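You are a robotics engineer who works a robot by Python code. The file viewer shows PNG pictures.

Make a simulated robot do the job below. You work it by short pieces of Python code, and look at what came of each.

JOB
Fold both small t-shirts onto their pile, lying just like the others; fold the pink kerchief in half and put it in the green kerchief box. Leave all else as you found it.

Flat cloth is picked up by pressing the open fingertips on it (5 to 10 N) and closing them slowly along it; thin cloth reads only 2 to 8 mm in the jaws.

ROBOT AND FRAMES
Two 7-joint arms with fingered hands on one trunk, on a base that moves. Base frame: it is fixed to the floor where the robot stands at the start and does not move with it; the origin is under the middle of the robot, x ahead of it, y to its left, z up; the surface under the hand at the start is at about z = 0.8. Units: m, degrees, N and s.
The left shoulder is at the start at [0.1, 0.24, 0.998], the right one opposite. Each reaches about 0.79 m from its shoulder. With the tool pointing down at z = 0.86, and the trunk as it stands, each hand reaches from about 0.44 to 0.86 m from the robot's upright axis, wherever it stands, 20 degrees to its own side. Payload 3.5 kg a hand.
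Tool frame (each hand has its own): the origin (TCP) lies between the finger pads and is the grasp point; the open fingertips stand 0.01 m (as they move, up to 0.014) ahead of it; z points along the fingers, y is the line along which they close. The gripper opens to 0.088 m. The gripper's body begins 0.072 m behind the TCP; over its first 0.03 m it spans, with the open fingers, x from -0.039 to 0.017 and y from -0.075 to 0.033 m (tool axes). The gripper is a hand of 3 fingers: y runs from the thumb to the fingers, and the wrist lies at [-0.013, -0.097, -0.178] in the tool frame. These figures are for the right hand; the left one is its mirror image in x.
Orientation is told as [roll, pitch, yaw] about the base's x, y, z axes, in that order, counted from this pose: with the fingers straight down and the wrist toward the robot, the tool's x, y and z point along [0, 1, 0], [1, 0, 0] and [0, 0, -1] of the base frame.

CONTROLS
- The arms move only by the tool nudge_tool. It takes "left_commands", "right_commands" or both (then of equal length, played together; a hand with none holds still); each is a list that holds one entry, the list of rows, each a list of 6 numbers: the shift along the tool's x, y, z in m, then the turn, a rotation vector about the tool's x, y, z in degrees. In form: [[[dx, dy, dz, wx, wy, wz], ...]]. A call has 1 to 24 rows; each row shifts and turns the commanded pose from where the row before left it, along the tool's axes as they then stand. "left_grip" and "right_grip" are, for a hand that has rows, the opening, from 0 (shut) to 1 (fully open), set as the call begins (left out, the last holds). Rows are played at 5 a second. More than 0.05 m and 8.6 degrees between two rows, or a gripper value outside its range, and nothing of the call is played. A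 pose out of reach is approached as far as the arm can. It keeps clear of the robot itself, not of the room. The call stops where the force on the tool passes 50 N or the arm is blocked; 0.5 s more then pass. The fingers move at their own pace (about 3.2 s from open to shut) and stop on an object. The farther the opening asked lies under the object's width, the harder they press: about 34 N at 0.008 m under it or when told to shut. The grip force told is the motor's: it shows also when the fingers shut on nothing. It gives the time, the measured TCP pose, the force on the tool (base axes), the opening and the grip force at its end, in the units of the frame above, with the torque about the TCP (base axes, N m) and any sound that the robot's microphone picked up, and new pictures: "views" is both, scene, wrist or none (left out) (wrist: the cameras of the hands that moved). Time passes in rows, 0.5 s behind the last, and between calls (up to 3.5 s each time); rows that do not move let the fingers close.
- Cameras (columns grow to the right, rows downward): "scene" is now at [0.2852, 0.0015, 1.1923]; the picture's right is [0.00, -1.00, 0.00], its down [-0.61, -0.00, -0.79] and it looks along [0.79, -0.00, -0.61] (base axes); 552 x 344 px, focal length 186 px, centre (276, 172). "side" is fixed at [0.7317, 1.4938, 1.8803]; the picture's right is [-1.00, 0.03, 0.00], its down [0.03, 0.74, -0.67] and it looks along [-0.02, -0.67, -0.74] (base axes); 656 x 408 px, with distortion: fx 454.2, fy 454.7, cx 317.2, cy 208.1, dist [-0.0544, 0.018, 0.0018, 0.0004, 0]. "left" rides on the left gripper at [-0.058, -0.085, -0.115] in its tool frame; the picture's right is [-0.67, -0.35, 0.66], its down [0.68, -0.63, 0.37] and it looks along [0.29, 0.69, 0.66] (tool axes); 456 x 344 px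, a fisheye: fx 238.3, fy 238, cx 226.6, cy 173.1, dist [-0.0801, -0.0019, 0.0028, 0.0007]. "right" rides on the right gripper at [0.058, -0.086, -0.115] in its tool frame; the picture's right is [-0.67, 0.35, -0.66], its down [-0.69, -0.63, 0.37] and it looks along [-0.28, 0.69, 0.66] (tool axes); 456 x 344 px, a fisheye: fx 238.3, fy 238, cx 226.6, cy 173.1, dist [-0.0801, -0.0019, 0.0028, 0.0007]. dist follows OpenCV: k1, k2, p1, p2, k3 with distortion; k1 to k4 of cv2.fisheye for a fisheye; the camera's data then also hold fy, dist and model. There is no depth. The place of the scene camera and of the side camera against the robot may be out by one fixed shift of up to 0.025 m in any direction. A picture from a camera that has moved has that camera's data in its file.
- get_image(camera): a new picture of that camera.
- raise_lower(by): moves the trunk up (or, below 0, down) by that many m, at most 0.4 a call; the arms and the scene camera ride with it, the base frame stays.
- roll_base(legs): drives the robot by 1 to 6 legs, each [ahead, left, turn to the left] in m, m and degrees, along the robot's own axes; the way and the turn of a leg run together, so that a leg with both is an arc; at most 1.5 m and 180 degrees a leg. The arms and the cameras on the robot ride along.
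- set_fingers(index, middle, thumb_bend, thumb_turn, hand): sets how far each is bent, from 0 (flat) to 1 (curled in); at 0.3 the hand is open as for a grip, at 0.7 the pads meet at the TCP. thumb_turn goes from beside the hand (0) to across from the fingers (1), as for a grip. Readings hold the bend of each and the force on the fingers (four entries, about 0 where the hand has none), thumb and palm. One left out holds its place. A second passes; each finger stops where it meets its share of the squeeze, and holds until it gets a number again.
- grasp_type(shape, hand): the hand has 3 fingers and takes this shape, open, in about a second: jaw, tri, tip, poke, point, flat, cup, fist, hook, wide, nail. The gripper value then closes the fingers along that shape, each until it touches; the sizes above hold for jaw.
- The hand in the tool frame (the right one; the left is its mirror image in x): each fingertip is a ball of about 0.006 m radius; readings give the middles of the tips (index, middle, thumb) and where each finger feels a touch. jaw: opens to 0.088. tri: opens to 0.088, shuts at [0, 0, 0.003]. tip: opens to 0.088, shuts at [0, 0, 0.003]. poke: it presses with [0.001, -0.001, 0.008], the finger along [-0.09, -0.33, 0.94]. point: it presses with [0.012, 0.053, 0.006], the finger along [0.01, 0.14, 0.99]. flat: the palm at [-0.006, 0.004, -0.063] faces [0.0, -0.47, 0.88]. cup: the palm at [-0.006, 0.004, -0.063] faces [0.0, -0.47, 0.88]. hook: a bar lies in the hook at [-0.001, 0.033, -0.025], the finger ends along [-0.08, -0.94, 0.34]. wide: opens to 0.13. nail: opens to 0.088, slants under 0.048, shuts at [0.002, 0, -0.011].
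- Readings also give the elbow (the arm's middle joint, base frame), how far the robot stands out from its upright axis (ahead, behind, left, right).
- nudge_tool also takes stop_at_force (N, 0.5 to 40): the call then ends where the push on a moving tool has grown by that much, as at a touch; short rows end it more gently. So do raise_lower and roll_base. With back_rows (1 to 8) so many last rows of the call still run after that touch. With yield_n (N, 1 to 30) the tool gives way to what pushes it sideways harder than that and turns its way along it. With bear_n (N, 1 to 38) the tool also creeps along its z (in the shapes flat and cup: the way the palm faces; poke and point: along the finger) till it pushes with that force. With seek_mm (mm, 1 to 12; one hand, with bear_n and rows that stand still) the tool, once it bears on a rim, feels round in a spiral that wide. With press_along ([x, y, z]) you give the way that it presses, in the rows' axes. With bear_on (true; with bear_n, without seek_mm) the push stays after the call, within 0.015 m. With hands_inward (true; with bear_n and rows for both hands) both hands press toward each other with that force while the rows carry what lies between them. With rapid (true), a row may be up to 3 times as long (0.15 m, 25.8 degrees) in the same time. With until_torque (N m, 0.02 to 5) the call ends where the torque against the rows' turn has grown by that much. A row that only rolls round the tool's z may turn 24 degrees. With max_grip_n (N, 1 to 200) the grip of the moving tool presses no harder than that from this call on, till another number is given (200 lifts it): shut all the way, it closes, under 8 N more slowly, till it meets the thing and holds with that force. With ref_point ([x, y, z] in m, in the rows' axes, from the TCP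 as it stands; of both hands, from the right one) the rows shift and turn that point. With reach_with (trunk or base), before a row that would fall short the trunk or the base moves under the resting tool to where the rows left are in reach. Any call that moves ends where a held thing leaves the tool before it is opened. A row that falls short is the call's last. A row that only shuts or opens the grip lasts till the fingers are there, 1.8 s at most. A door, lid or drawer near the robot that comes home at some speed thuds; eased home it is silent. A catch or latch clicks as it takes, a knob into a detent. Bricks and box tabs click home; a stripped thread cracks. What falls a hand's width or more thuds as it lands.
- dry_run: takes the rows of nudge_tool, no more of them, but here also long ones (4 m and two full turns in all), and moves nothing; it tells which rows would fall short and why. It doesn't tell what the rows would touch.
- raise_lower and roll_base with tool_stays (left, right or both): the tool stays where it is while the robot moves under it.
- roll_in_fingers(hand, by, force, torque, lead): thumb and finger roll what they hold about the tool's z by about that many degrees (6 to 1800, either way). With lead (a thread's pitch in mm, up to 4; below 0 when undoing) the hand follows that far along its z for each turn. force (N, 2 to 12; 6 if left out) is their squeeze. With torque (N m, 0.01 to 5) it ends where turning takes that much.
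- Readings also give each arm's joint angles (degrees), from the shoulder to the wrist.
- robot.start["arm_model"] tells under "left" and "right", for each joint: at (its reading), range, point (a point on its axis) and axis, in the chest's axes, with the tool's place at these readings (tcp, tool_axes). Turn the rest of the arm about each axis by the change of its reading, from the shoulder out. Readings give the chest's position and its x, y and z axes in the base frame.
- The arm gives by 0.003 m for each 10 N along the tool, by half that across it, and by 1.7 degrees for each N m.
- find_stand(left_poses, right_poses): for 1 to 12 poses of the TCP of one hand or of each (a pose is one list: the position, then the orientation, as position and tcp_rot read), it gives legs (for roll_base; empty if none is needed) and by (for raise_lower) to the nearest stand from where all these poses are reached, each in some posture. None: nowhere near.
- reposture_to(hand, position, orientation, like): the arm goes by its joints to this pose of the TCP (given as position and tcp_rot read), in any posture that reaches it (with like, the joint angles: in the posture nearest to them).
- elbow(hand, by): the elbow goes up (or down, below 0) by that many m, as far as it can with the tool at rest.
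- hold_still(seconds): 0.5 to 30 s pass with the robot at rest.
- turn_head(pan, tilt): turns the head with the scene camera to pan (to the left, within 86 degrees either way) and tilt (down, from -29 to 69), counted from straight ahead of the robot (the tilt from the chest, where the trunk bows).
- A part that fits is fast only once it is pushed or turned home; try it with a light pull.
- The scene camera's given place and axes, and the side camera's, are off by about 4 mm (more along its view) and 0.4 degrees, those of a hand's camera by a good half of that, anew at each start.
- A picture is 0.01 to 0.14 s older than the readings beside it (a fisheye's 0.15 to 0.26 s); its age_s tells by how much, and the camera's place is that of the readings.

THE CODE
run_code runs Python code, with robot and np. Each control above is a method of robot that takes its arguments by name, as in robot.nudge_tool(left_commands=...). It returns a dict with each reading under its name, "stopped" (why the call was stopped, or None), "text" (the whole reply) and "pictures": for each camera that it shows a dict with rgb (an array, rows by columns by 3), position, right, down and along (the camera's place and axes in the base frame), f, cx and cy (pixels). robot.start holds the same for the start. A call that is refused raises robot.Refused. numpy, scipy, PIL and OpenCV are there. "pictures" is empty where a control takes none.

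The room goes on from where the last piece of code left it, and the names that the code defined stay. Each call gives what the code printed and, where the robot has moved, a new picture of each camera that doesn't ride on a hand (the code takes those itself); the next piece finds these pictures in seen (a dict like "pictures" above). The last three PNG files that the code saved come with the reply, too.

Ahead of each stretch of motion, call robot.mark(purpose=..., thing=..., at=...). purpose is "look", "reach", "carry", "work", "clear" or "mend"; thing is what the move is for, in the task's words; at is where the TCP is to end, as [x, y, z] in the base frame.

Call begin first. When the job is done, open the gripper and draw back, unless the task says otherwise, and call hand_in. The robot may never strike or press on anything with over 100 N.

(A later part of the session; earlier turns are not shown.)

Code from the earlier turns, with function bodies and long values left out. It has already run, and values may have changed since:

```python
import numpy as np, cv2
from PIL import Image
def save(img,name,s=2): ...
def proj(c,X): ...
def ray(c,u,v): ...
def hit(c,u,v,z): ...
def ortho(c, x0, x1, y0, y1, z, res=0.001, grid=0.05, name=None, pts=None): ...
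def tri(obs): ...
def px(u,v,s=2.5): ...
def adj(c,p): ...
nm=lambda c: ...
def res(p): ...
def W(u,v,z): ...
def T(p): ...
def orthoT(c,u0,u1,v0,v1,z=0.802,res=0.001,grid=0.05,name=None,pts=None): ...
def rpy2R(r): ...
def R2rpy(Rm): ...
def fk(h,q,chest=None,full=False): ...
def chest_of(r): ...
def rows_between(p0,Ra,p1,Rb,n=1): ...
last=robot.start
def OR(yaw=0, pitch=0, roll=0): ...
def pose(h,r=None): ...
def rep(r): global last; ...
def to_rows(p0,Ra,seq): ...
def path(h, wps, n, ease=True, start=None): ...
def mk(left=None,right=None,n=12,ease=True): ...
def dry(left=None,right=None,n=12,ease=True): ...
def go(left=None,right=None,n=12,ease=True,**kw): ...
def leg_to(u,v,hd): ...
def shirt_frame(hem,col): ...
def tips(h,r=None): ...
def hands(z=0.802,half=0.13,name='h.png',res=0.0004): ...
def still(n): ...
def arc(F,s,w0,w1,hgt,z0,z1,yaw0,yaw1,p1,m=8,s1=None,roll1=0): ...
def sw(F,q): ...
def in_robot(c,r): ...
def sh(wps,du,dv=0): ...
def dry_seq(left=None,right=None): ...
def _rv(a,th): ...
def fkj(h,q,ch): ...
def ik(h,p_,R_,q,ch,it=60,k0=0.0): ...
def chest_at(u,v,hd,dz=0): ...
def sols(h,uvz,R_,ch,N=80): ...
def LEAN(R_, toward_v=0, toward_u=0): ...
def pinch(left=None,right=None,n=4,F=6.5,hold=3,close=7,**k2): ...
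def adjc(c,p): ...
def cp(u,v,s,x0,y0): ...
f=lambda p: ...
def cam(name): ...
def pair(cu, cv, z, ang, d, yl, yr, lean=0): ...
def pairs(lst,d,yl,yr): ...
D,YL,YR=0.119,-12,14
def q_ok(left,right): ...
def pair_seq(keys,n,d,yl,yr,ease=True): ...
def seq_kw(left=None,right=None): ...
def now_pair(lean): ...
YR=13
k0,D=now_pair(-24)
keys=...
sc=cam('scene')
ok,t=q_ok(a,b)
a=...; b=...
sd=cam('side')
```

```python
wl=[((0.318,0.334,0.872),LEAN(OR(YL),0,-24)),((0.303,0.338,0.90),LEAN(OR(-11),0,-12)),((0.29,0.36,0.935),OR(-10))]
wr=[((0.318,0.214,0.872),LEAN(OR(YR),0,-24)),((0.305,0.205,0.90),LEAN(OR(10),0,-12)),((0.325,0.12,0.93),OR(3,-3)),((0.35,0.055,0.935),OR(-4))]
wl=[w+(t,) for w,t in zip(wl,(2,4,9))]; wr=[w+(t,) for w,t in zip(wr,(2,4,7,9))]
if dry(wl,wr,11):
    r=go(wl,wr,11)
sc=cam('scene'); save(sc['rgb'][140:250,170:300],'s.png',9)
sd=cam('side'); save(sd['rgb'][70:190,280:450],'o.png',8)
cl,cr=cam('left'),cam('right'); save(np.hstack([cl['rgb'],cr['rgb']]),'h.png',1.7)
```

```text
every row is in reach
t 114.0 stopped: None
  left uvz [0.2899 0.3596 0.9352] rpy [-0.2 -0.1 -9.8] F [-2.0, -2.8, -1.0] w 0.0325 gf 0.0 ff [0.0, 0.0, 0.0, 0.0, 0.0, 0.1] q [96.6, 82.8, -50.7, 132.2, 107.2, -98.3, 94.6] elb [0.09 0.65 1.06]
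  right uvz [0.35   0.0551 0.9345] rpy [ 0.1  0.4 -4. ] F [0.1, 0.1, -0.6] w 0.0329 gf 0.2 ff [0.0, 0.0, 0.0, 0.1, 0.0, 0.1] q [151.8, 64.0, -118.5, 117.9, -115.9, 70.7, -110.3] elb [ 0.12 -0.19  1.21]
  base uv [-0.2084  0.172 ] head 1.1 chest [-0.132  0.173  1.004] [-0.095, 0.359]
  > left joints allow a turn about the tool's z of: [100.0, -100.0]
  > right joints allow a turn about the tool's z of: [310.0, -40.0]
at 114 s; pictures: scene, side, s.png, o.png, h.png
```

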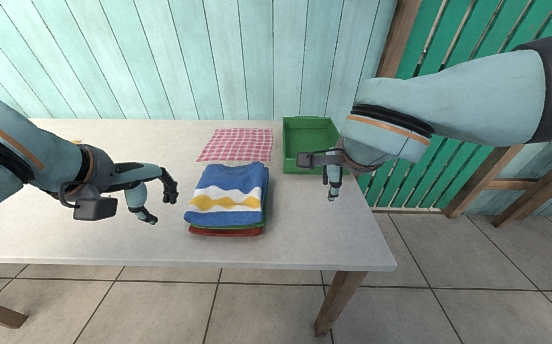

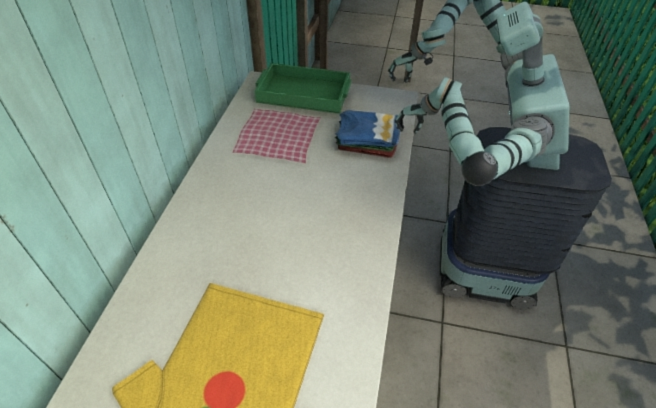

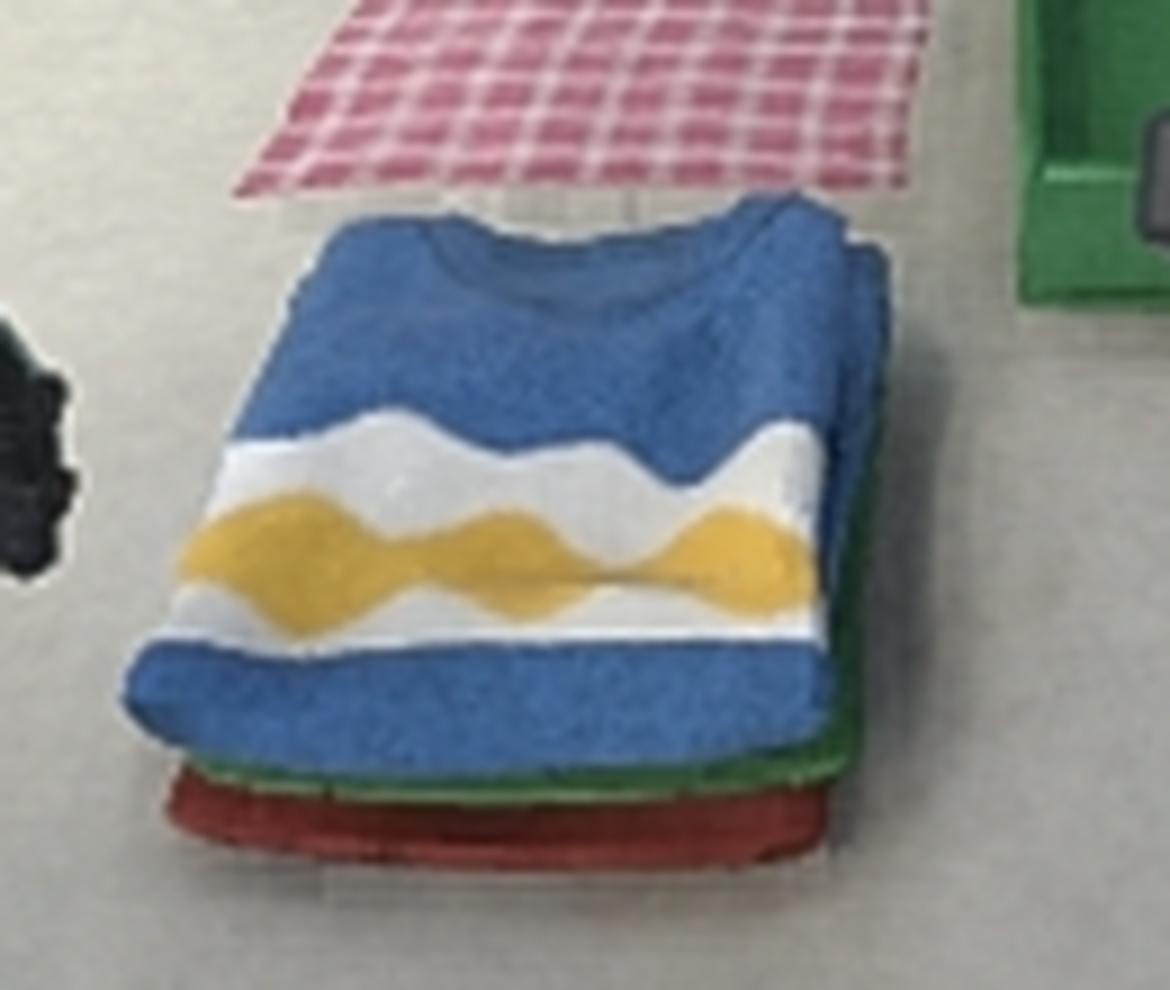

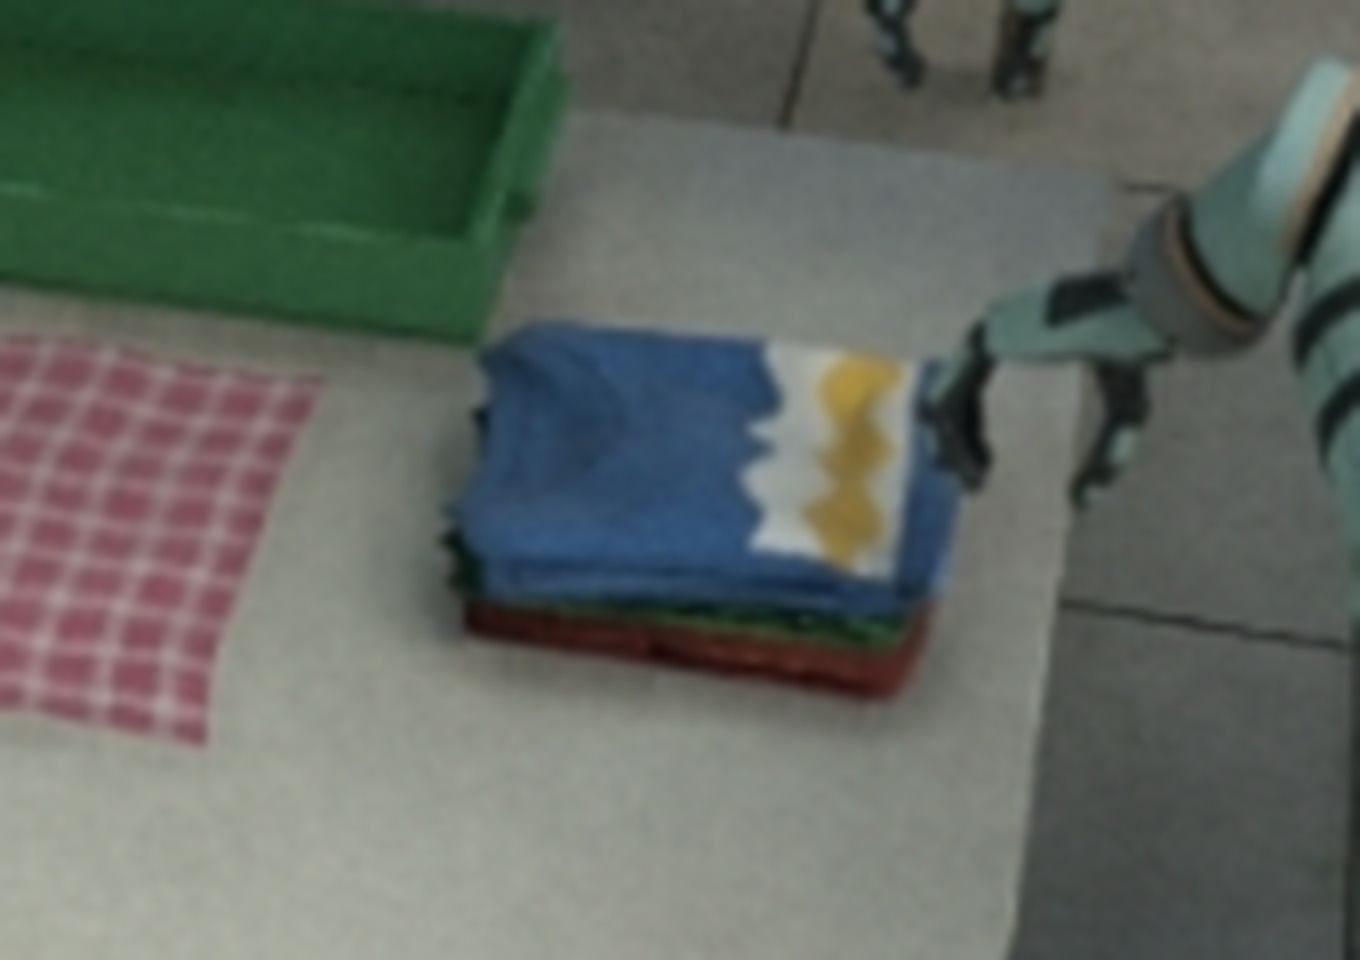

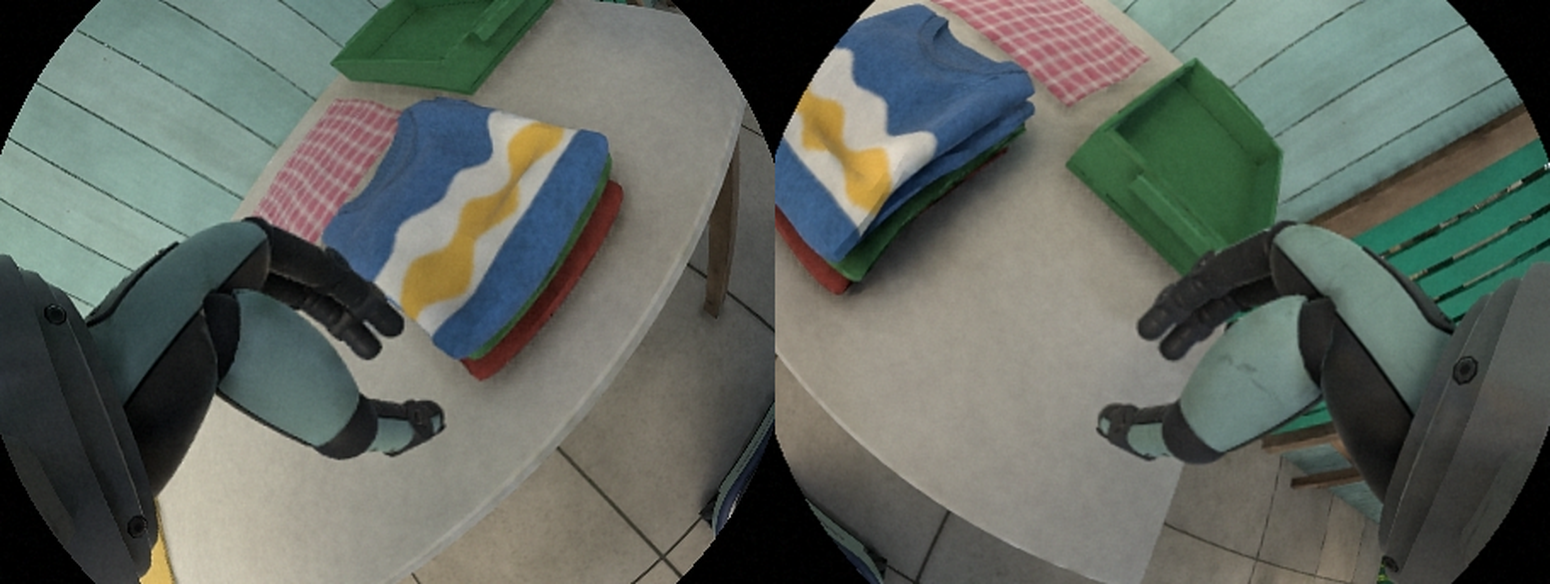

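```python
robot.mark(purpose='reach',thing='yellow t-shirt, near sleeve and hem corner',at=[float(x) for x in W(0.395,1.36,0.81)])
r=rep(robot.roll_base(legs=[leg_to(-0.10,1.17,0)]))
sc=cam('scene'); cl,cr=cam('left'),cam('right'); save(np.hstack([cl['rgb'],cr['rgb']]),'h.png',1.7)
Image.fromarray(np.hstack([orthoT(c,0.3,0.95,0.98,1.56,res=0.0011) for c in(sc,cl,cr)])).save('o.png')
```

```text
t 119.2 stopped: None
  left uvz [0.4006 1.3455 0.9355] rpy [ -0.1  -0.1 -10.5] F [-2.1, -3.0, -1.2] w 0.0325 gf 0.0 ff [0.1, 0.1, 0.1, 0.1, 0.1, 0.1] q [96.7, 82.7, -50.7, 132.1, 107.2, -98.3, 94.5] elb [0.2  1.64 1.06]
  right uvz [0.4572 1.0406 0.9348] rpy [ 0.2  0.4 -4.6] F [0.3, -0.5, -0.7] w 0.0329 gf 0.1 ff [0.1, 0.0, 0.1, 0.0, 0.1, 0.0] q [151.8, 64.0, -118.5, 117.9, -115.9, 70.7, -110.3] elb [0.22 0.8  1.21]
  base uv [-0.1011  1.162 ] head 0.4 chest [-0.024  1.163  1.004] [-0.096, 0.359]
at 119 s; pictures: scene, side, h.png, o.png
```

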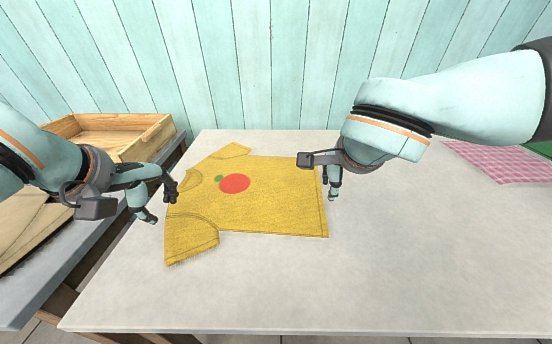

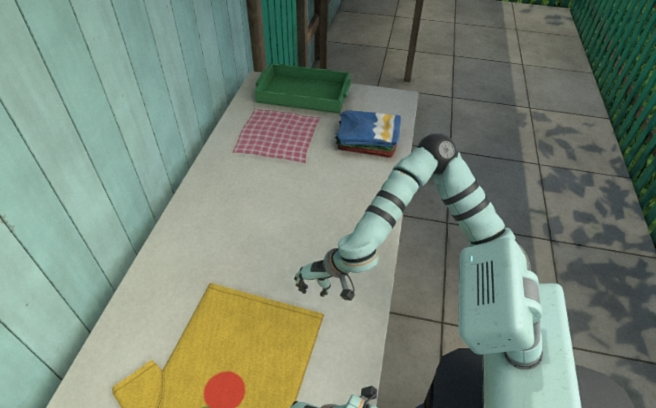

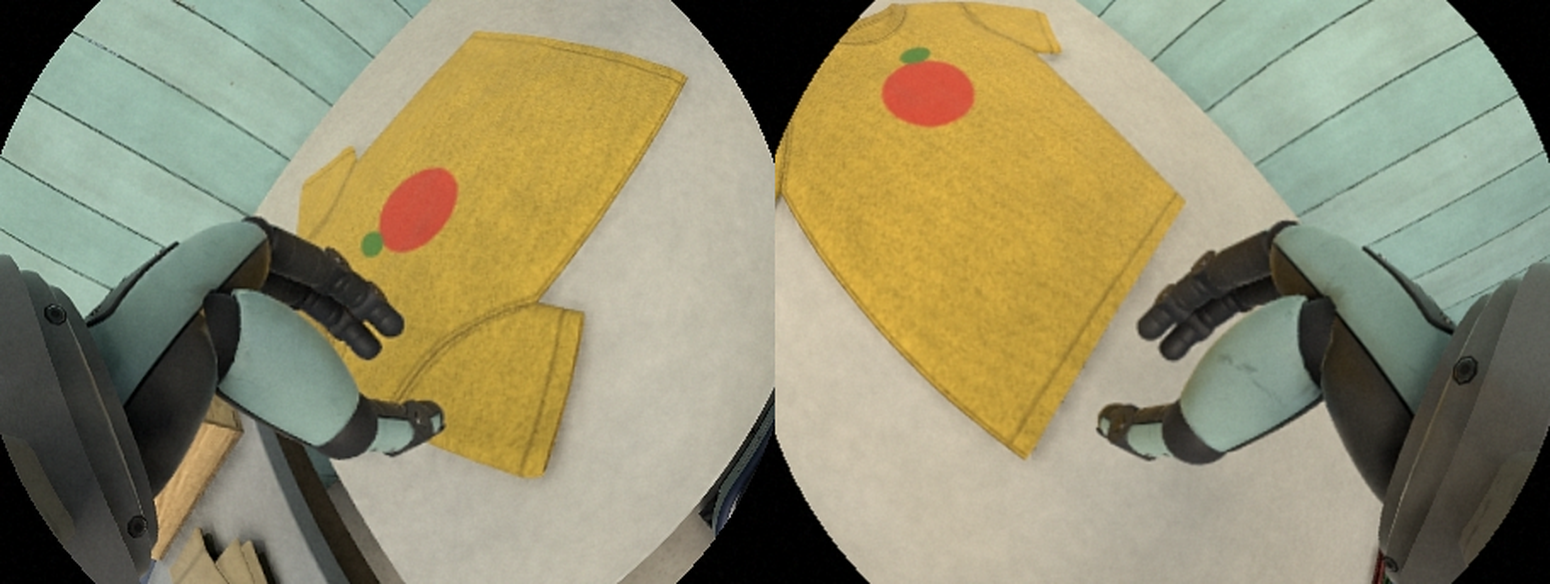

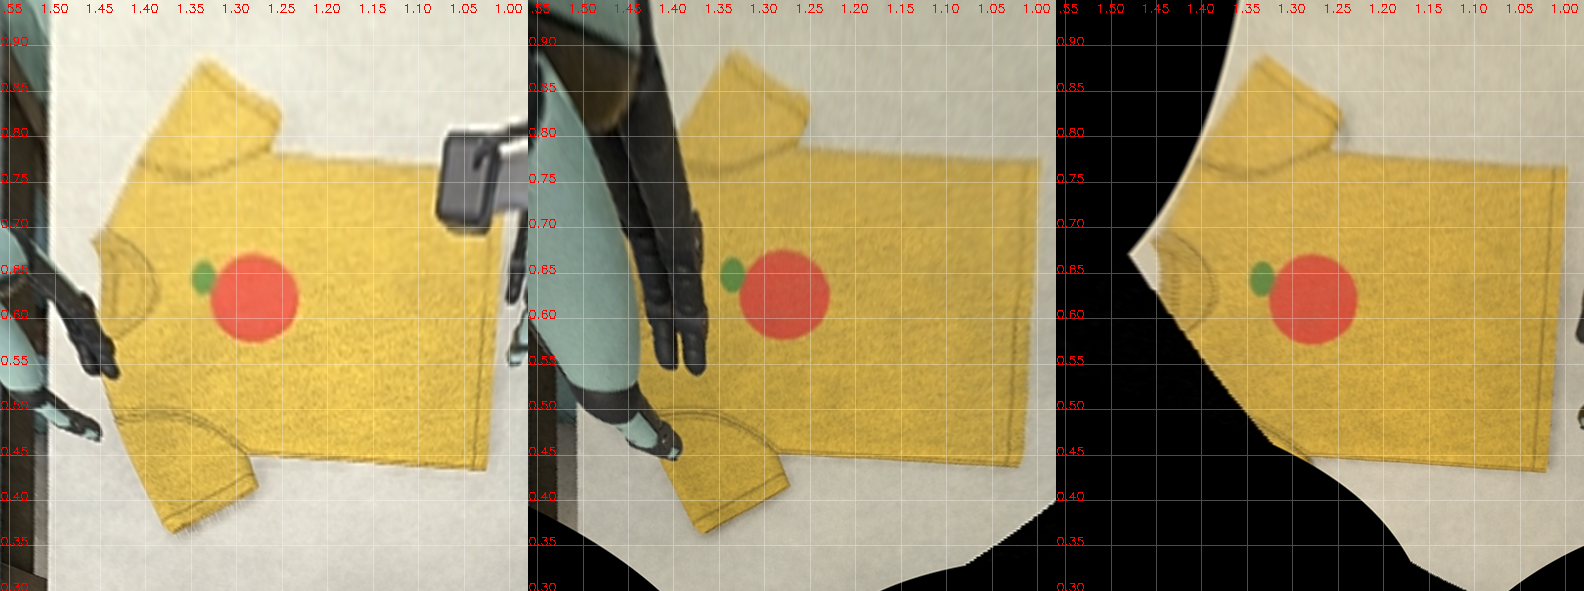

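```python
gl,gr=(0.397,1.359),(0.460,1.040)
for pl_,pr_,zt in((-25,-15,1.30),(-25,-5,1.30),(-15,-15,1.29),(-30,-25,1.29)):
    Lq=[(gl+(0.81,),OR(-11.5)),((0.42,1.362,0.95),OR(-11,pl_/4)),((0.46,1.37,1.15),OR(-9,pl_*.7)),((0.47,1.377,zt),OR(-8,pl_)),((0.48,1.377,1.06),OR(-8,-5)),((0.70,1.377,0.94),OR(-8,0)),((0.6,1.377,0.92),OR(-8,-5)),((0.55,1.377,0.83),OR(-8,-5))]
    Rq=[(gr+(0.81,),OR(-3.5)),((0.45,1.045,0.88),OR(-3,pr_/4)),((0.46,1.057,1.07),OR(-1,pr_*.7)),((0.47,1.064,zt-0.08),OR(0,pr_)),((0.48,1.064,0.98),OR(0,-5)),((0.66,1.064,0.87),OR(0,0)),((0.6,1.064,0.85),OR(0,-5)),((0.6,1.064,0.82),OR(0,-5))]
    print(pl_,pr_,zt,q_ok(Lq,Rq))
```

```text
-25 -15 1.3 (True, 'every row is in reach')
-25 -5 1.3 (True, 'every row is in reach')
-15 -15 1.29 (True, 'every row is in reach')
-30 -25 1.29 (True, 'every row is in reach')
at 119 s; pictures: scene, side
```

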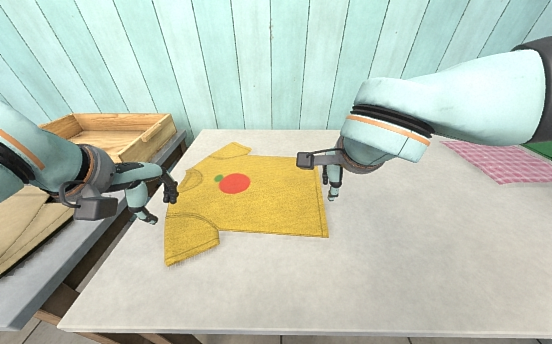

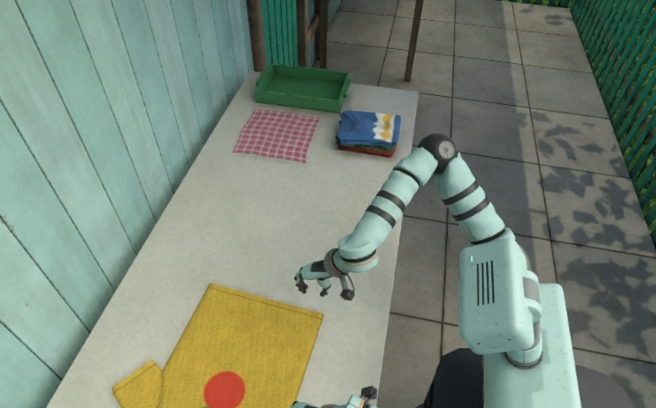

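```python
r=go([(gl+(0.822,),OR(-11.5))],[(gr+(0.822,),OR(-3.5))],6)
cl,cr=hands()
print(T(tips('left')).round(4),T(tips('right')).round(4))
```

```text
t 120.9 stopped: None
  left uvz [0.3973 1.3594 0.8215] rpy [ -0.2   0.  -11.4] F [-1.6, -1.3, 0.5] w 0.0325 gf 0.1 ff [0.0, 0.0, 0.0, 0.1, 0.1, 0.1] q [77.4, 82.2, -54.2, 137.1, 81.9, -85.6, 92.9] elb [0.19 1.66 1.01]
  right uvz [0.46   1.0406 0.8221] rpy [ 0.   0.  -3.6] F [0.1, 0.2, 0.5] w 0.0329 gf 0.2 ff [0.0, 0.0, 0.0, 0.1, 0.0, 0.0] q [137.5, 58.8, -121.3, 121.1, -135.9, 65.4, -91.8] elb [0.27 0.81 1.16]
  base uv [-0.1011  1.162 ] head 0.4 chest [-0.024  1.164  1.004] [-0.096, 0.359]
  > left joints allow a turn about the tool's z of: [130.0, -50.0]
  > right joints allow a turn about the tool's z of: [300.0, -40.0]
[[0.4173 1.3506 0.8185]
 [0.4203 1.3635 0.8182]
 [0.3755 1.3644 0.8208]] [[0.4822 1.0441 0.8193]
 [0.4812 1.0303 0.819 ]
 [0.4367 1.0425 0.8201]]
at 121 s; pictures: scene, side, h.png, o.png
```

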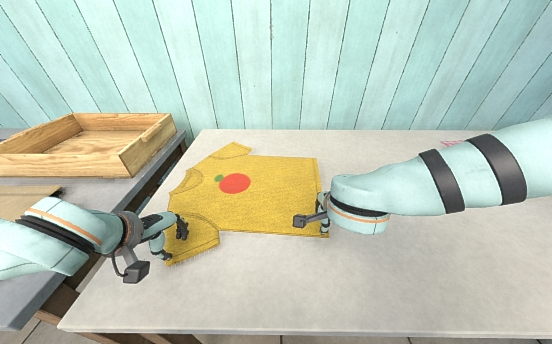

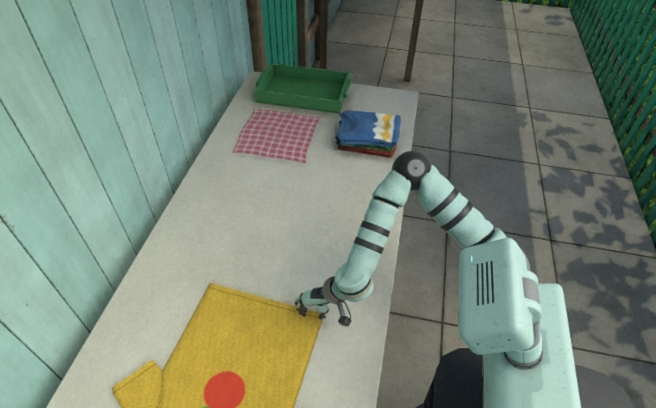

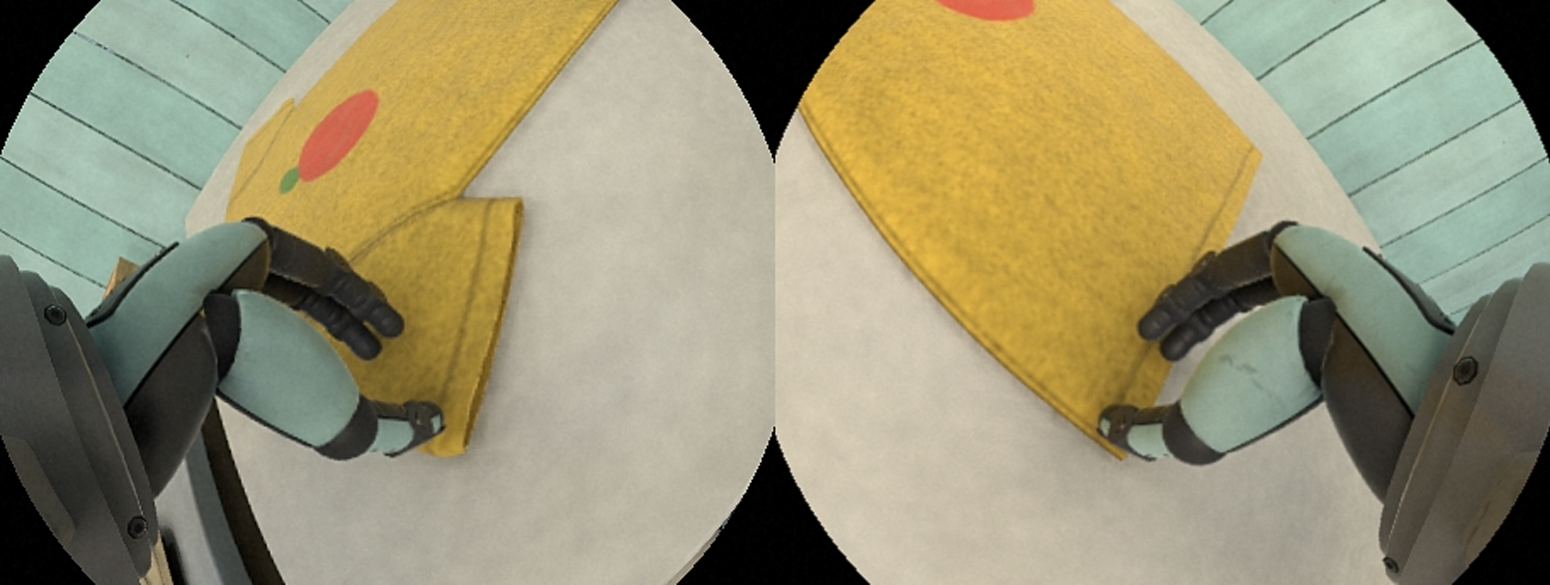

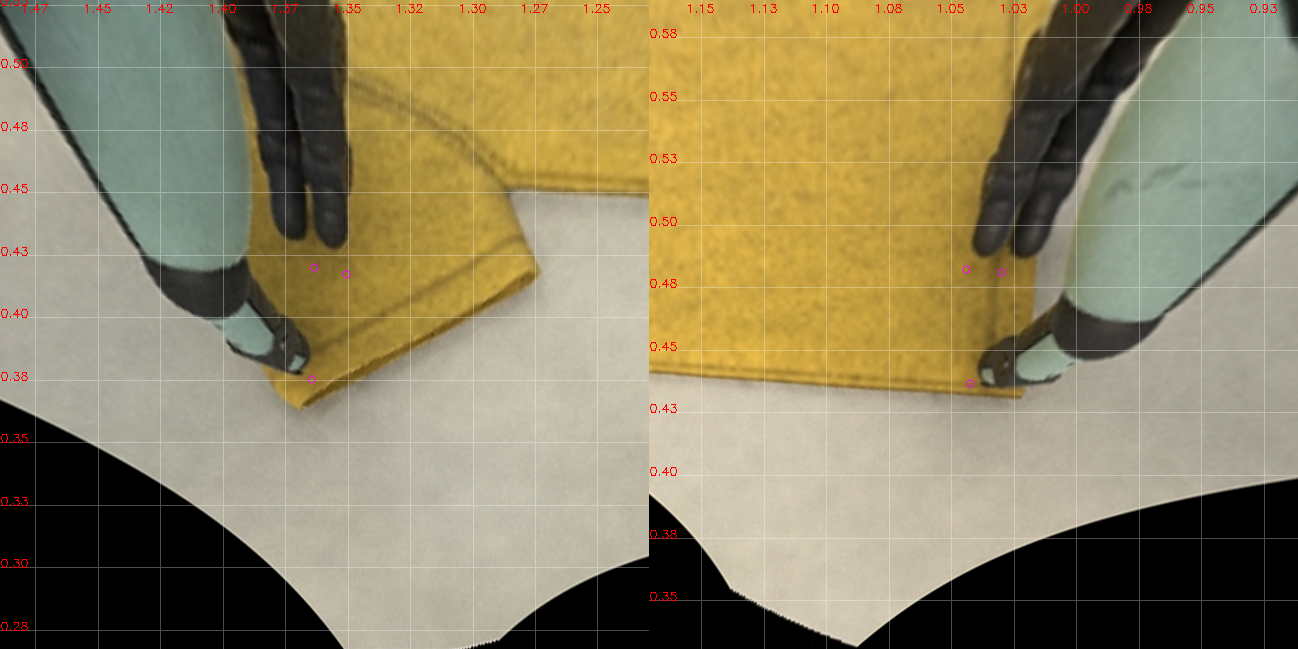

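```python
r=pinch([((0.399,1.360,0.812),OR(-11.5))],[((0.463,1.042,0.812),OR(-3.5))],2,F=7,hold=3)
cl,cr=hands()
sc=cam('scene'); orthoT(sc,0.3,0.95,0.98,1.56,res=0.0008,name='s.png');
```

```text
t 122.4 stopped: None
  left uvz [0.3985 1.3601 0.8095] rpy [  0.   -0.1 -11.4] F [-0.9, 0.5, 9.0] w 0.0319 gf 0.1 ff [0.0, 0.0, 0.0, 0.1, 0.0, 0.1] q [75.5, 81.3, -54.9, 136.4, 78.9, -84.7, 92.6] elb [0.19 1.66 1.  ]
  right uvz [0.4626 1.0423 0.8107] rpy [ 0.1 -0.3 -3.6] F [-1.2, -1.1, 7.1] w 0.0321 gf 0.0 ff [0.1, 0.0, 0.0, 0.0, 0.1, 0.0] q [135.5, 57.5, -121.3, 120.0, -137.9, 65.0, -90.3] elb [0.28 0.82 1.16]
  base uv [-0.1011  1.162 ] head 0.4 chest [-0.026  1.164  1.004] [-0.096, 0.359]
  > left joints allow a turn about the tool's z of: [130.0, -50.0]
  > right joints allow a turn about the tool's z of: [300.0, -40.0]
left tips [[0.4185, 1.3512, 0.8065], [0.4211, 1.3643, 0.8063], [0.3767, 1.3651, 0.8088]]
right tips [[0.4838, 1.0467, 0.8078], [0.4843, 1.0314, 0.8078], [0.4393, 1.0442, 0.8086]]
t 125.8 stopped: None
  left uvz [0.3983 1.3602 0.8093] rpy [  0.   -0.1 -11.5] F [-0.6, -2.7, 8.0] w 0.0 gf 33.6 ff [0.1, 0.0, 0.0, 0.0, 0.0, 0.0] q [75.5, 81.3, -54.8, 136.4, 78.8, -84.7, 92.6] elb [0.19 1.66 1.  ]
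  right uvz [0.4624 1.0427 0.8106] rpy [ 0.1 -0.2 -3.5] F [0.8, 0.9, 5.9] w 0.0 gf 34.1 ff [0.0, 0.0, 0.0, 0.1, 0.0, 0.0] q [135.4, 57.5, -121.2, 120.0, -137.7, 65.0, -90.4] elb [0.28 0.82 1.16]
  base uv [-0.1011  1.162 ] head 0.4 chest [-0.026  1.164  1.004] [-0.096, 0.359]
  > left joints allow a turn about the tool's z of: [130.0, -50.0]
  > right joints allow a turn about the tool's z of: [300.0, -40.0]
at 126 s; pictures: scene, side, h.png, o.png, s.png
```

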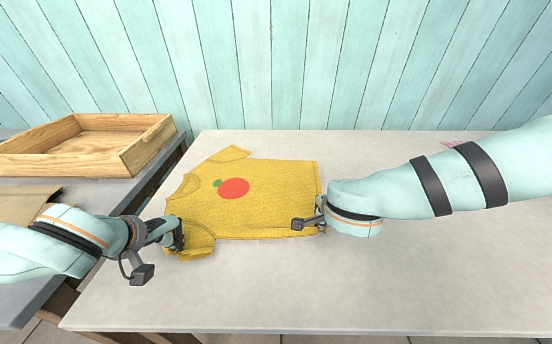

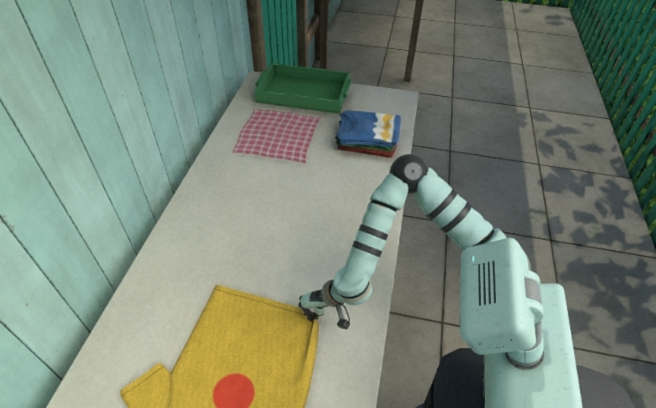

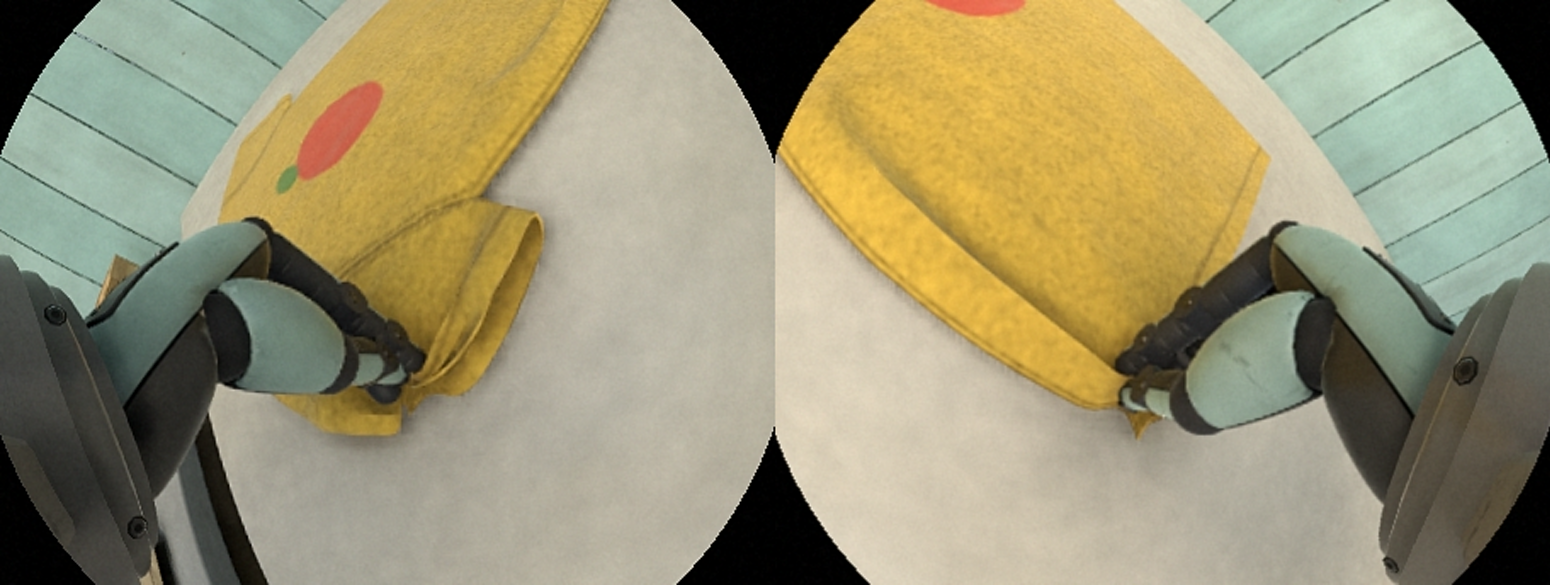

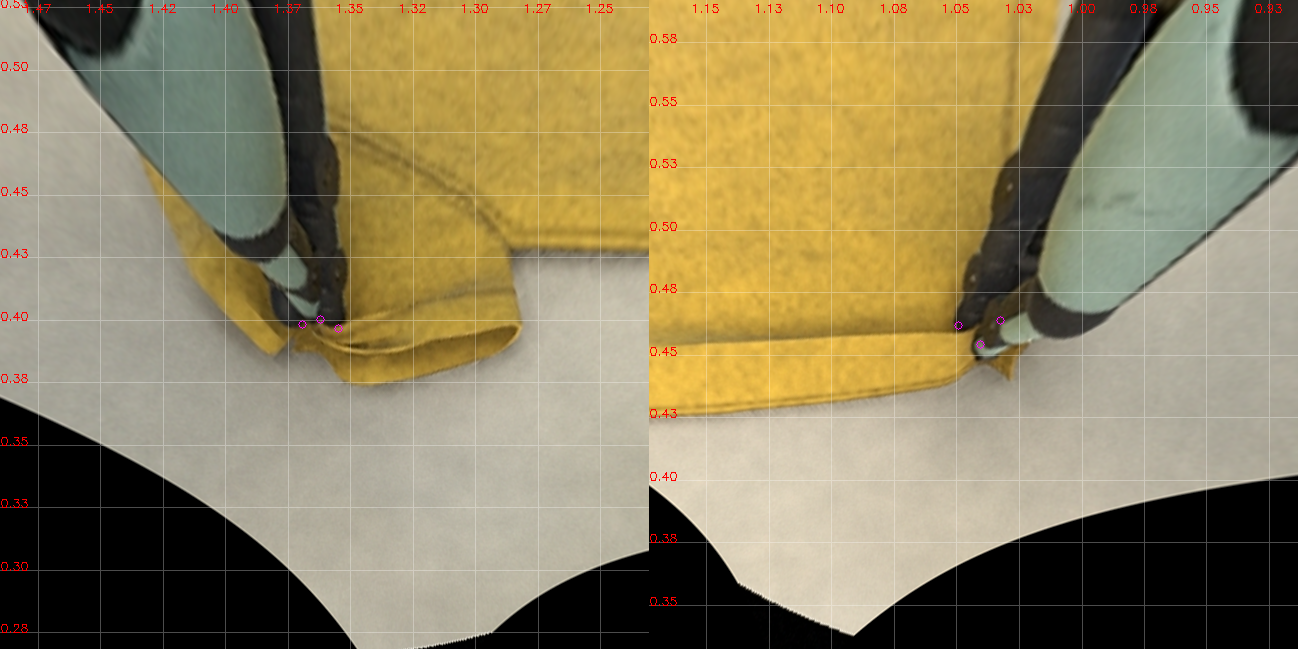

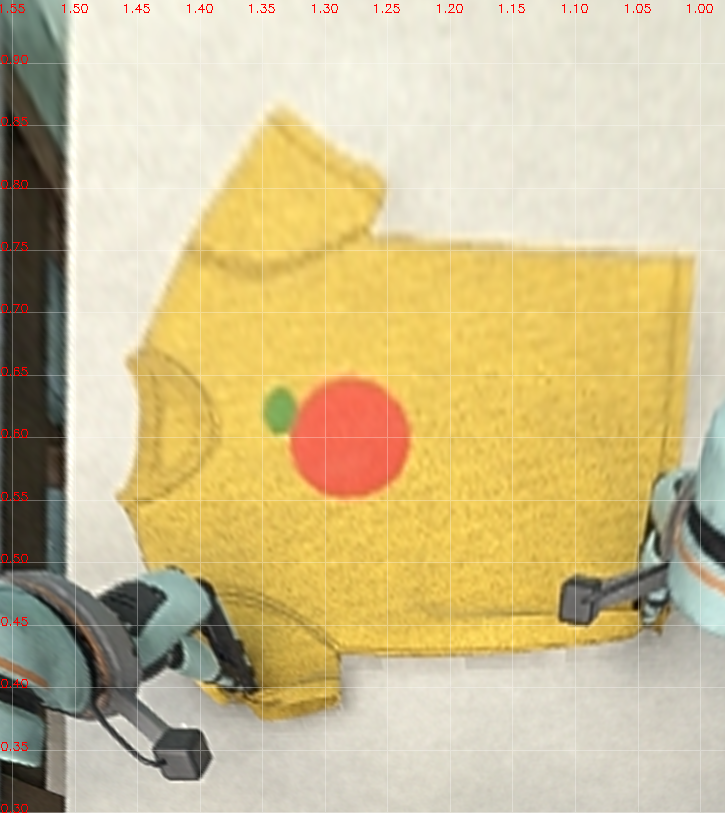

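```python
wl=[((0.415,1.359,0.875),OR(-11,-2),1),((0.462,1.358,0.99),OR(-9,-6),2.2)]
wr=[((0.464,1.043,0.835),OR(-3,-1),1),((0.473,1.046,0.908),OR(-1,-4),2.2)]
if dry(wl,wr,7):
    robot.mark(purpose='work',thing='yellow t-shirt, turn it over onto its front',at=[float(x) for x in W(0.48,1.372,1.298)])
    r=go(wl,wr,7)
cl,cr=hands()
```

```text
every row is in reach
t 127.6 stopped: None
  left uvz [0.463  1.3578 0.9868] rpy [ 0.3 -5.9 -9.2] F [-1.4, -2.7, -0.4] w 0.0 gf 33.6 ff [0.0, 0.1, 0.1, 0.1, 0.0, 0.0] q [99.9, 79.1, -48.8, 119.3, 104.9, -98.8, 86.0] elb [0.22 1.63 1.07]
  right uvz [0.4744 1.0459 0.9054] rpy [ 0.  -3.6 -1.1] F [-0.1, 1.2, -0.2] w 0.0 gf 34.2 ff [0.0, 0.0, 0.0, 0.1, 0.0, 0.0] q [146.5, 62.7, -118.5, 118.8, -126.0, 66.7, -104.5] elb [0.24 0.8  1.2 ]
  base uv [-0.1011  1.162 ] head 0.4 chest [-0.024  1.164  1.004] [-0.096, 0.359]
  > left joints allow a turn about the tool's z of: [100.0, -100.0]
  > right joints allow a turn about the tool's z of: [300.0, -40.0]
at 129 s; pictures: scene, side, h.png, o.png
```

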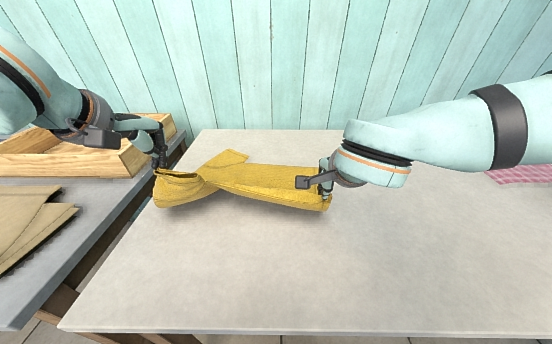

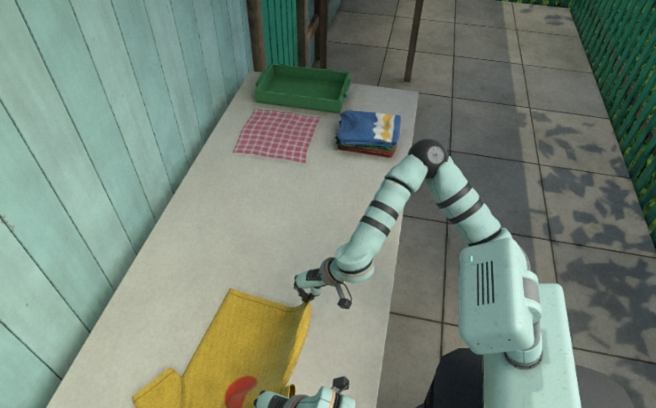

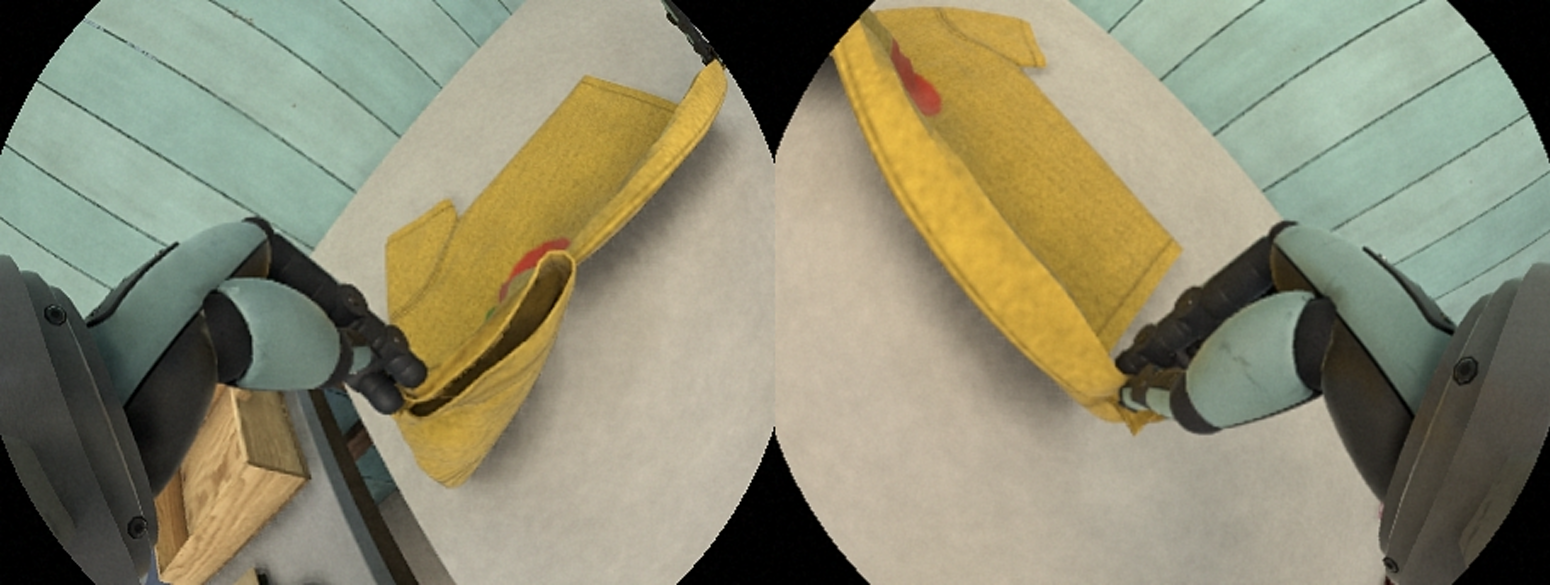

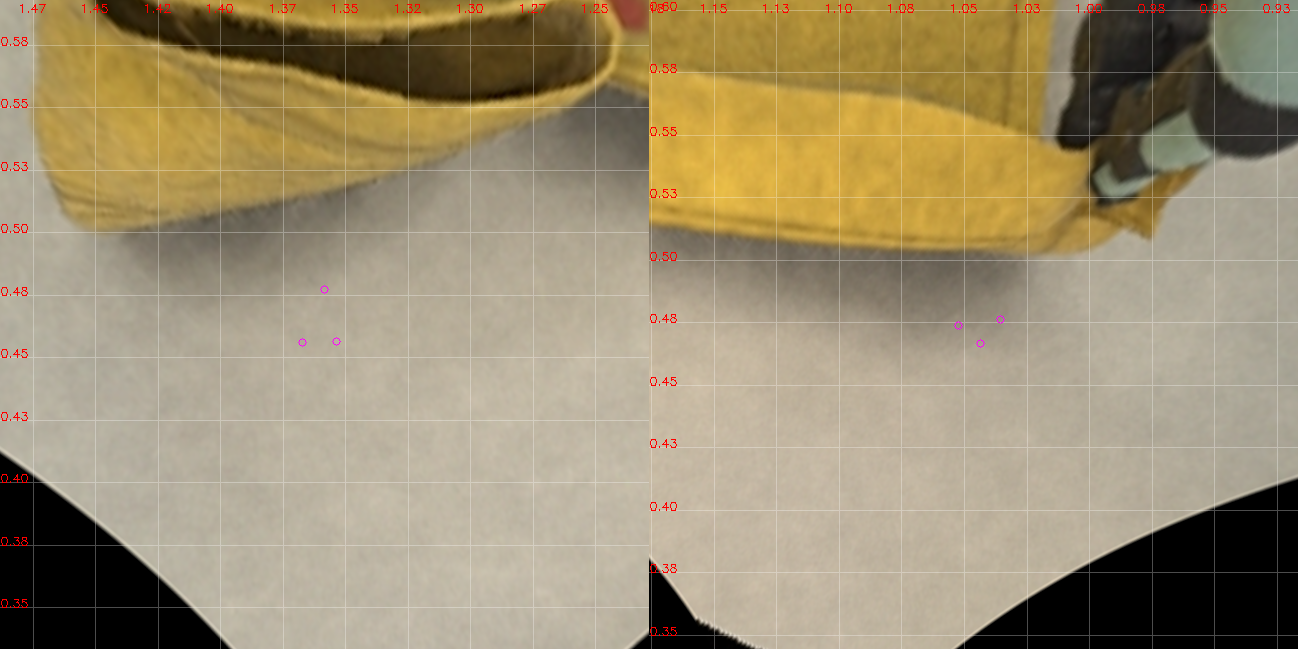

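```python
print(last['left_fingertips'],last['left_bend'],last['right_fingertips'],last['right_bend'])
sc=cam('scene')
a=np.array(Image.fromarray(cl['rgb'][170:290,180:300]).resize((780,780),Image.LANCZOS))
b=np.array(Image.fromarray(sc['rgb'][120:220,125:225]).resize((780,780),Image.LANCZOS))
Image.fromarray(np.hstack([a,b])).save('h.png')
```

```text
[[-0.005, -0.0055, 0.0], [0.0084, -0.008, -0.0009], [0.003, 0.0145, -0.0029]] [0.73, 0.75, 0.7, 1.0] [[0.0066, -0.0007, 0.003], [-0.0101, 0.0021, 0.004], [-0.0026, -0.0079, 0.0031]] [0.71, 0.71, 0.7, 1.0]
at 131 s; pictures: h.png
```

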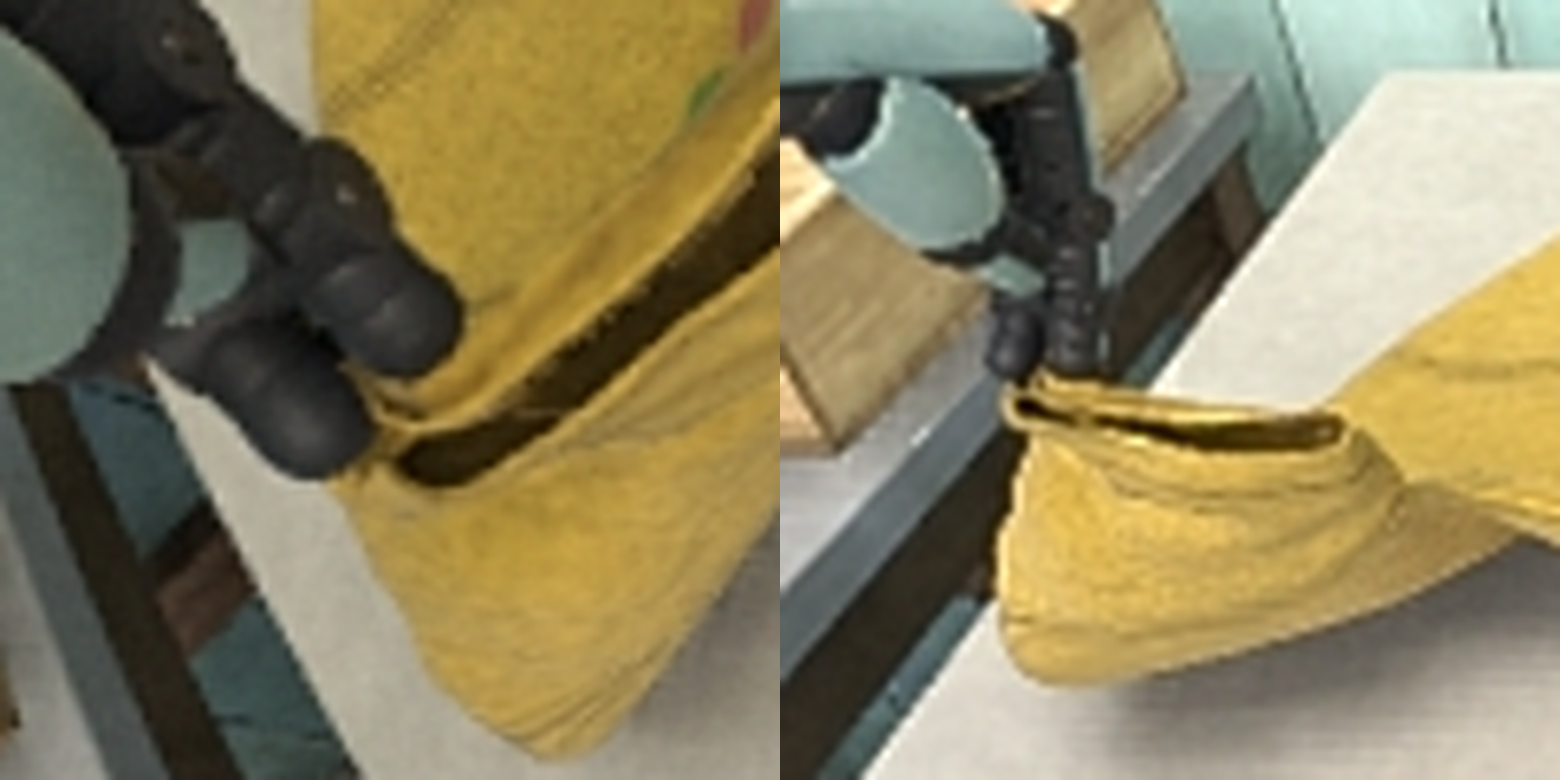

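```python
wl=[((0.478,1.364,1.15),OR(-8,-15)),((0.48,1.372,1.315),OR(-8,-25))]
wr=[((0.478,1.053,1.06),OR(0,-9)),((0.48,1.062,1.22),OR(0,-15))]
if dry(wl,wr,13): r=go(wl,wr,13)
print(last['left_fingertips'])
sc=cam('scene'); save(sc['rgb'],'s.png',2.5); cl,cr=cam('left'),cam('right'); save(np.hstack([cl['rgb'],cr['rgb']]),'h.png',1.7)
```

```text
every row is in reach
t 136.4 stopped: None
  left uvz [0.4801 1.372  1.315 ] rpy [ -0.2 -25.   -7.8] F [-1.2, -0.4, 0.0] w 0.0 gf 33.8 ff [0.0, 0.0, 0.0, 0.0, 0.2, 0.0] q [138.9, 63.7, -45.0, 73.3, 111.9, -119.3, 70.4] elb [0.23 1.54 1.2 ]
  right uvz [0.4781 1.0631 1.2195] rpy [  0.  -14.9   0.4] F [0.4, 0.8, 0.5] w 0.0 gf 34.4 ff [0.0, 0.0, 0.0, 0.1, 0.1, 0.0] q [159.9, 60.4, -92.1, 84.5, -117.7, 99.2, -153.2] elb [0.2  0.83 1.25]
  base uv [-0.1011  1.162 ] head 0.4 chest [-0.024  1.164  1.004] [-0.096, 0.359]
  > left joints allow a turn about the tool's z of: [70.0, -90.0]
  > right joints allow a turn about the tool's z of: [90.0, -20.0]
[[-0.0054, -0.0065, 0.0003], [0.0084, -0.008, -0.0009], [0.003, 0.0145, -0.0029]]
at 139 s; pictures: scene, side, s.png, h.png
```

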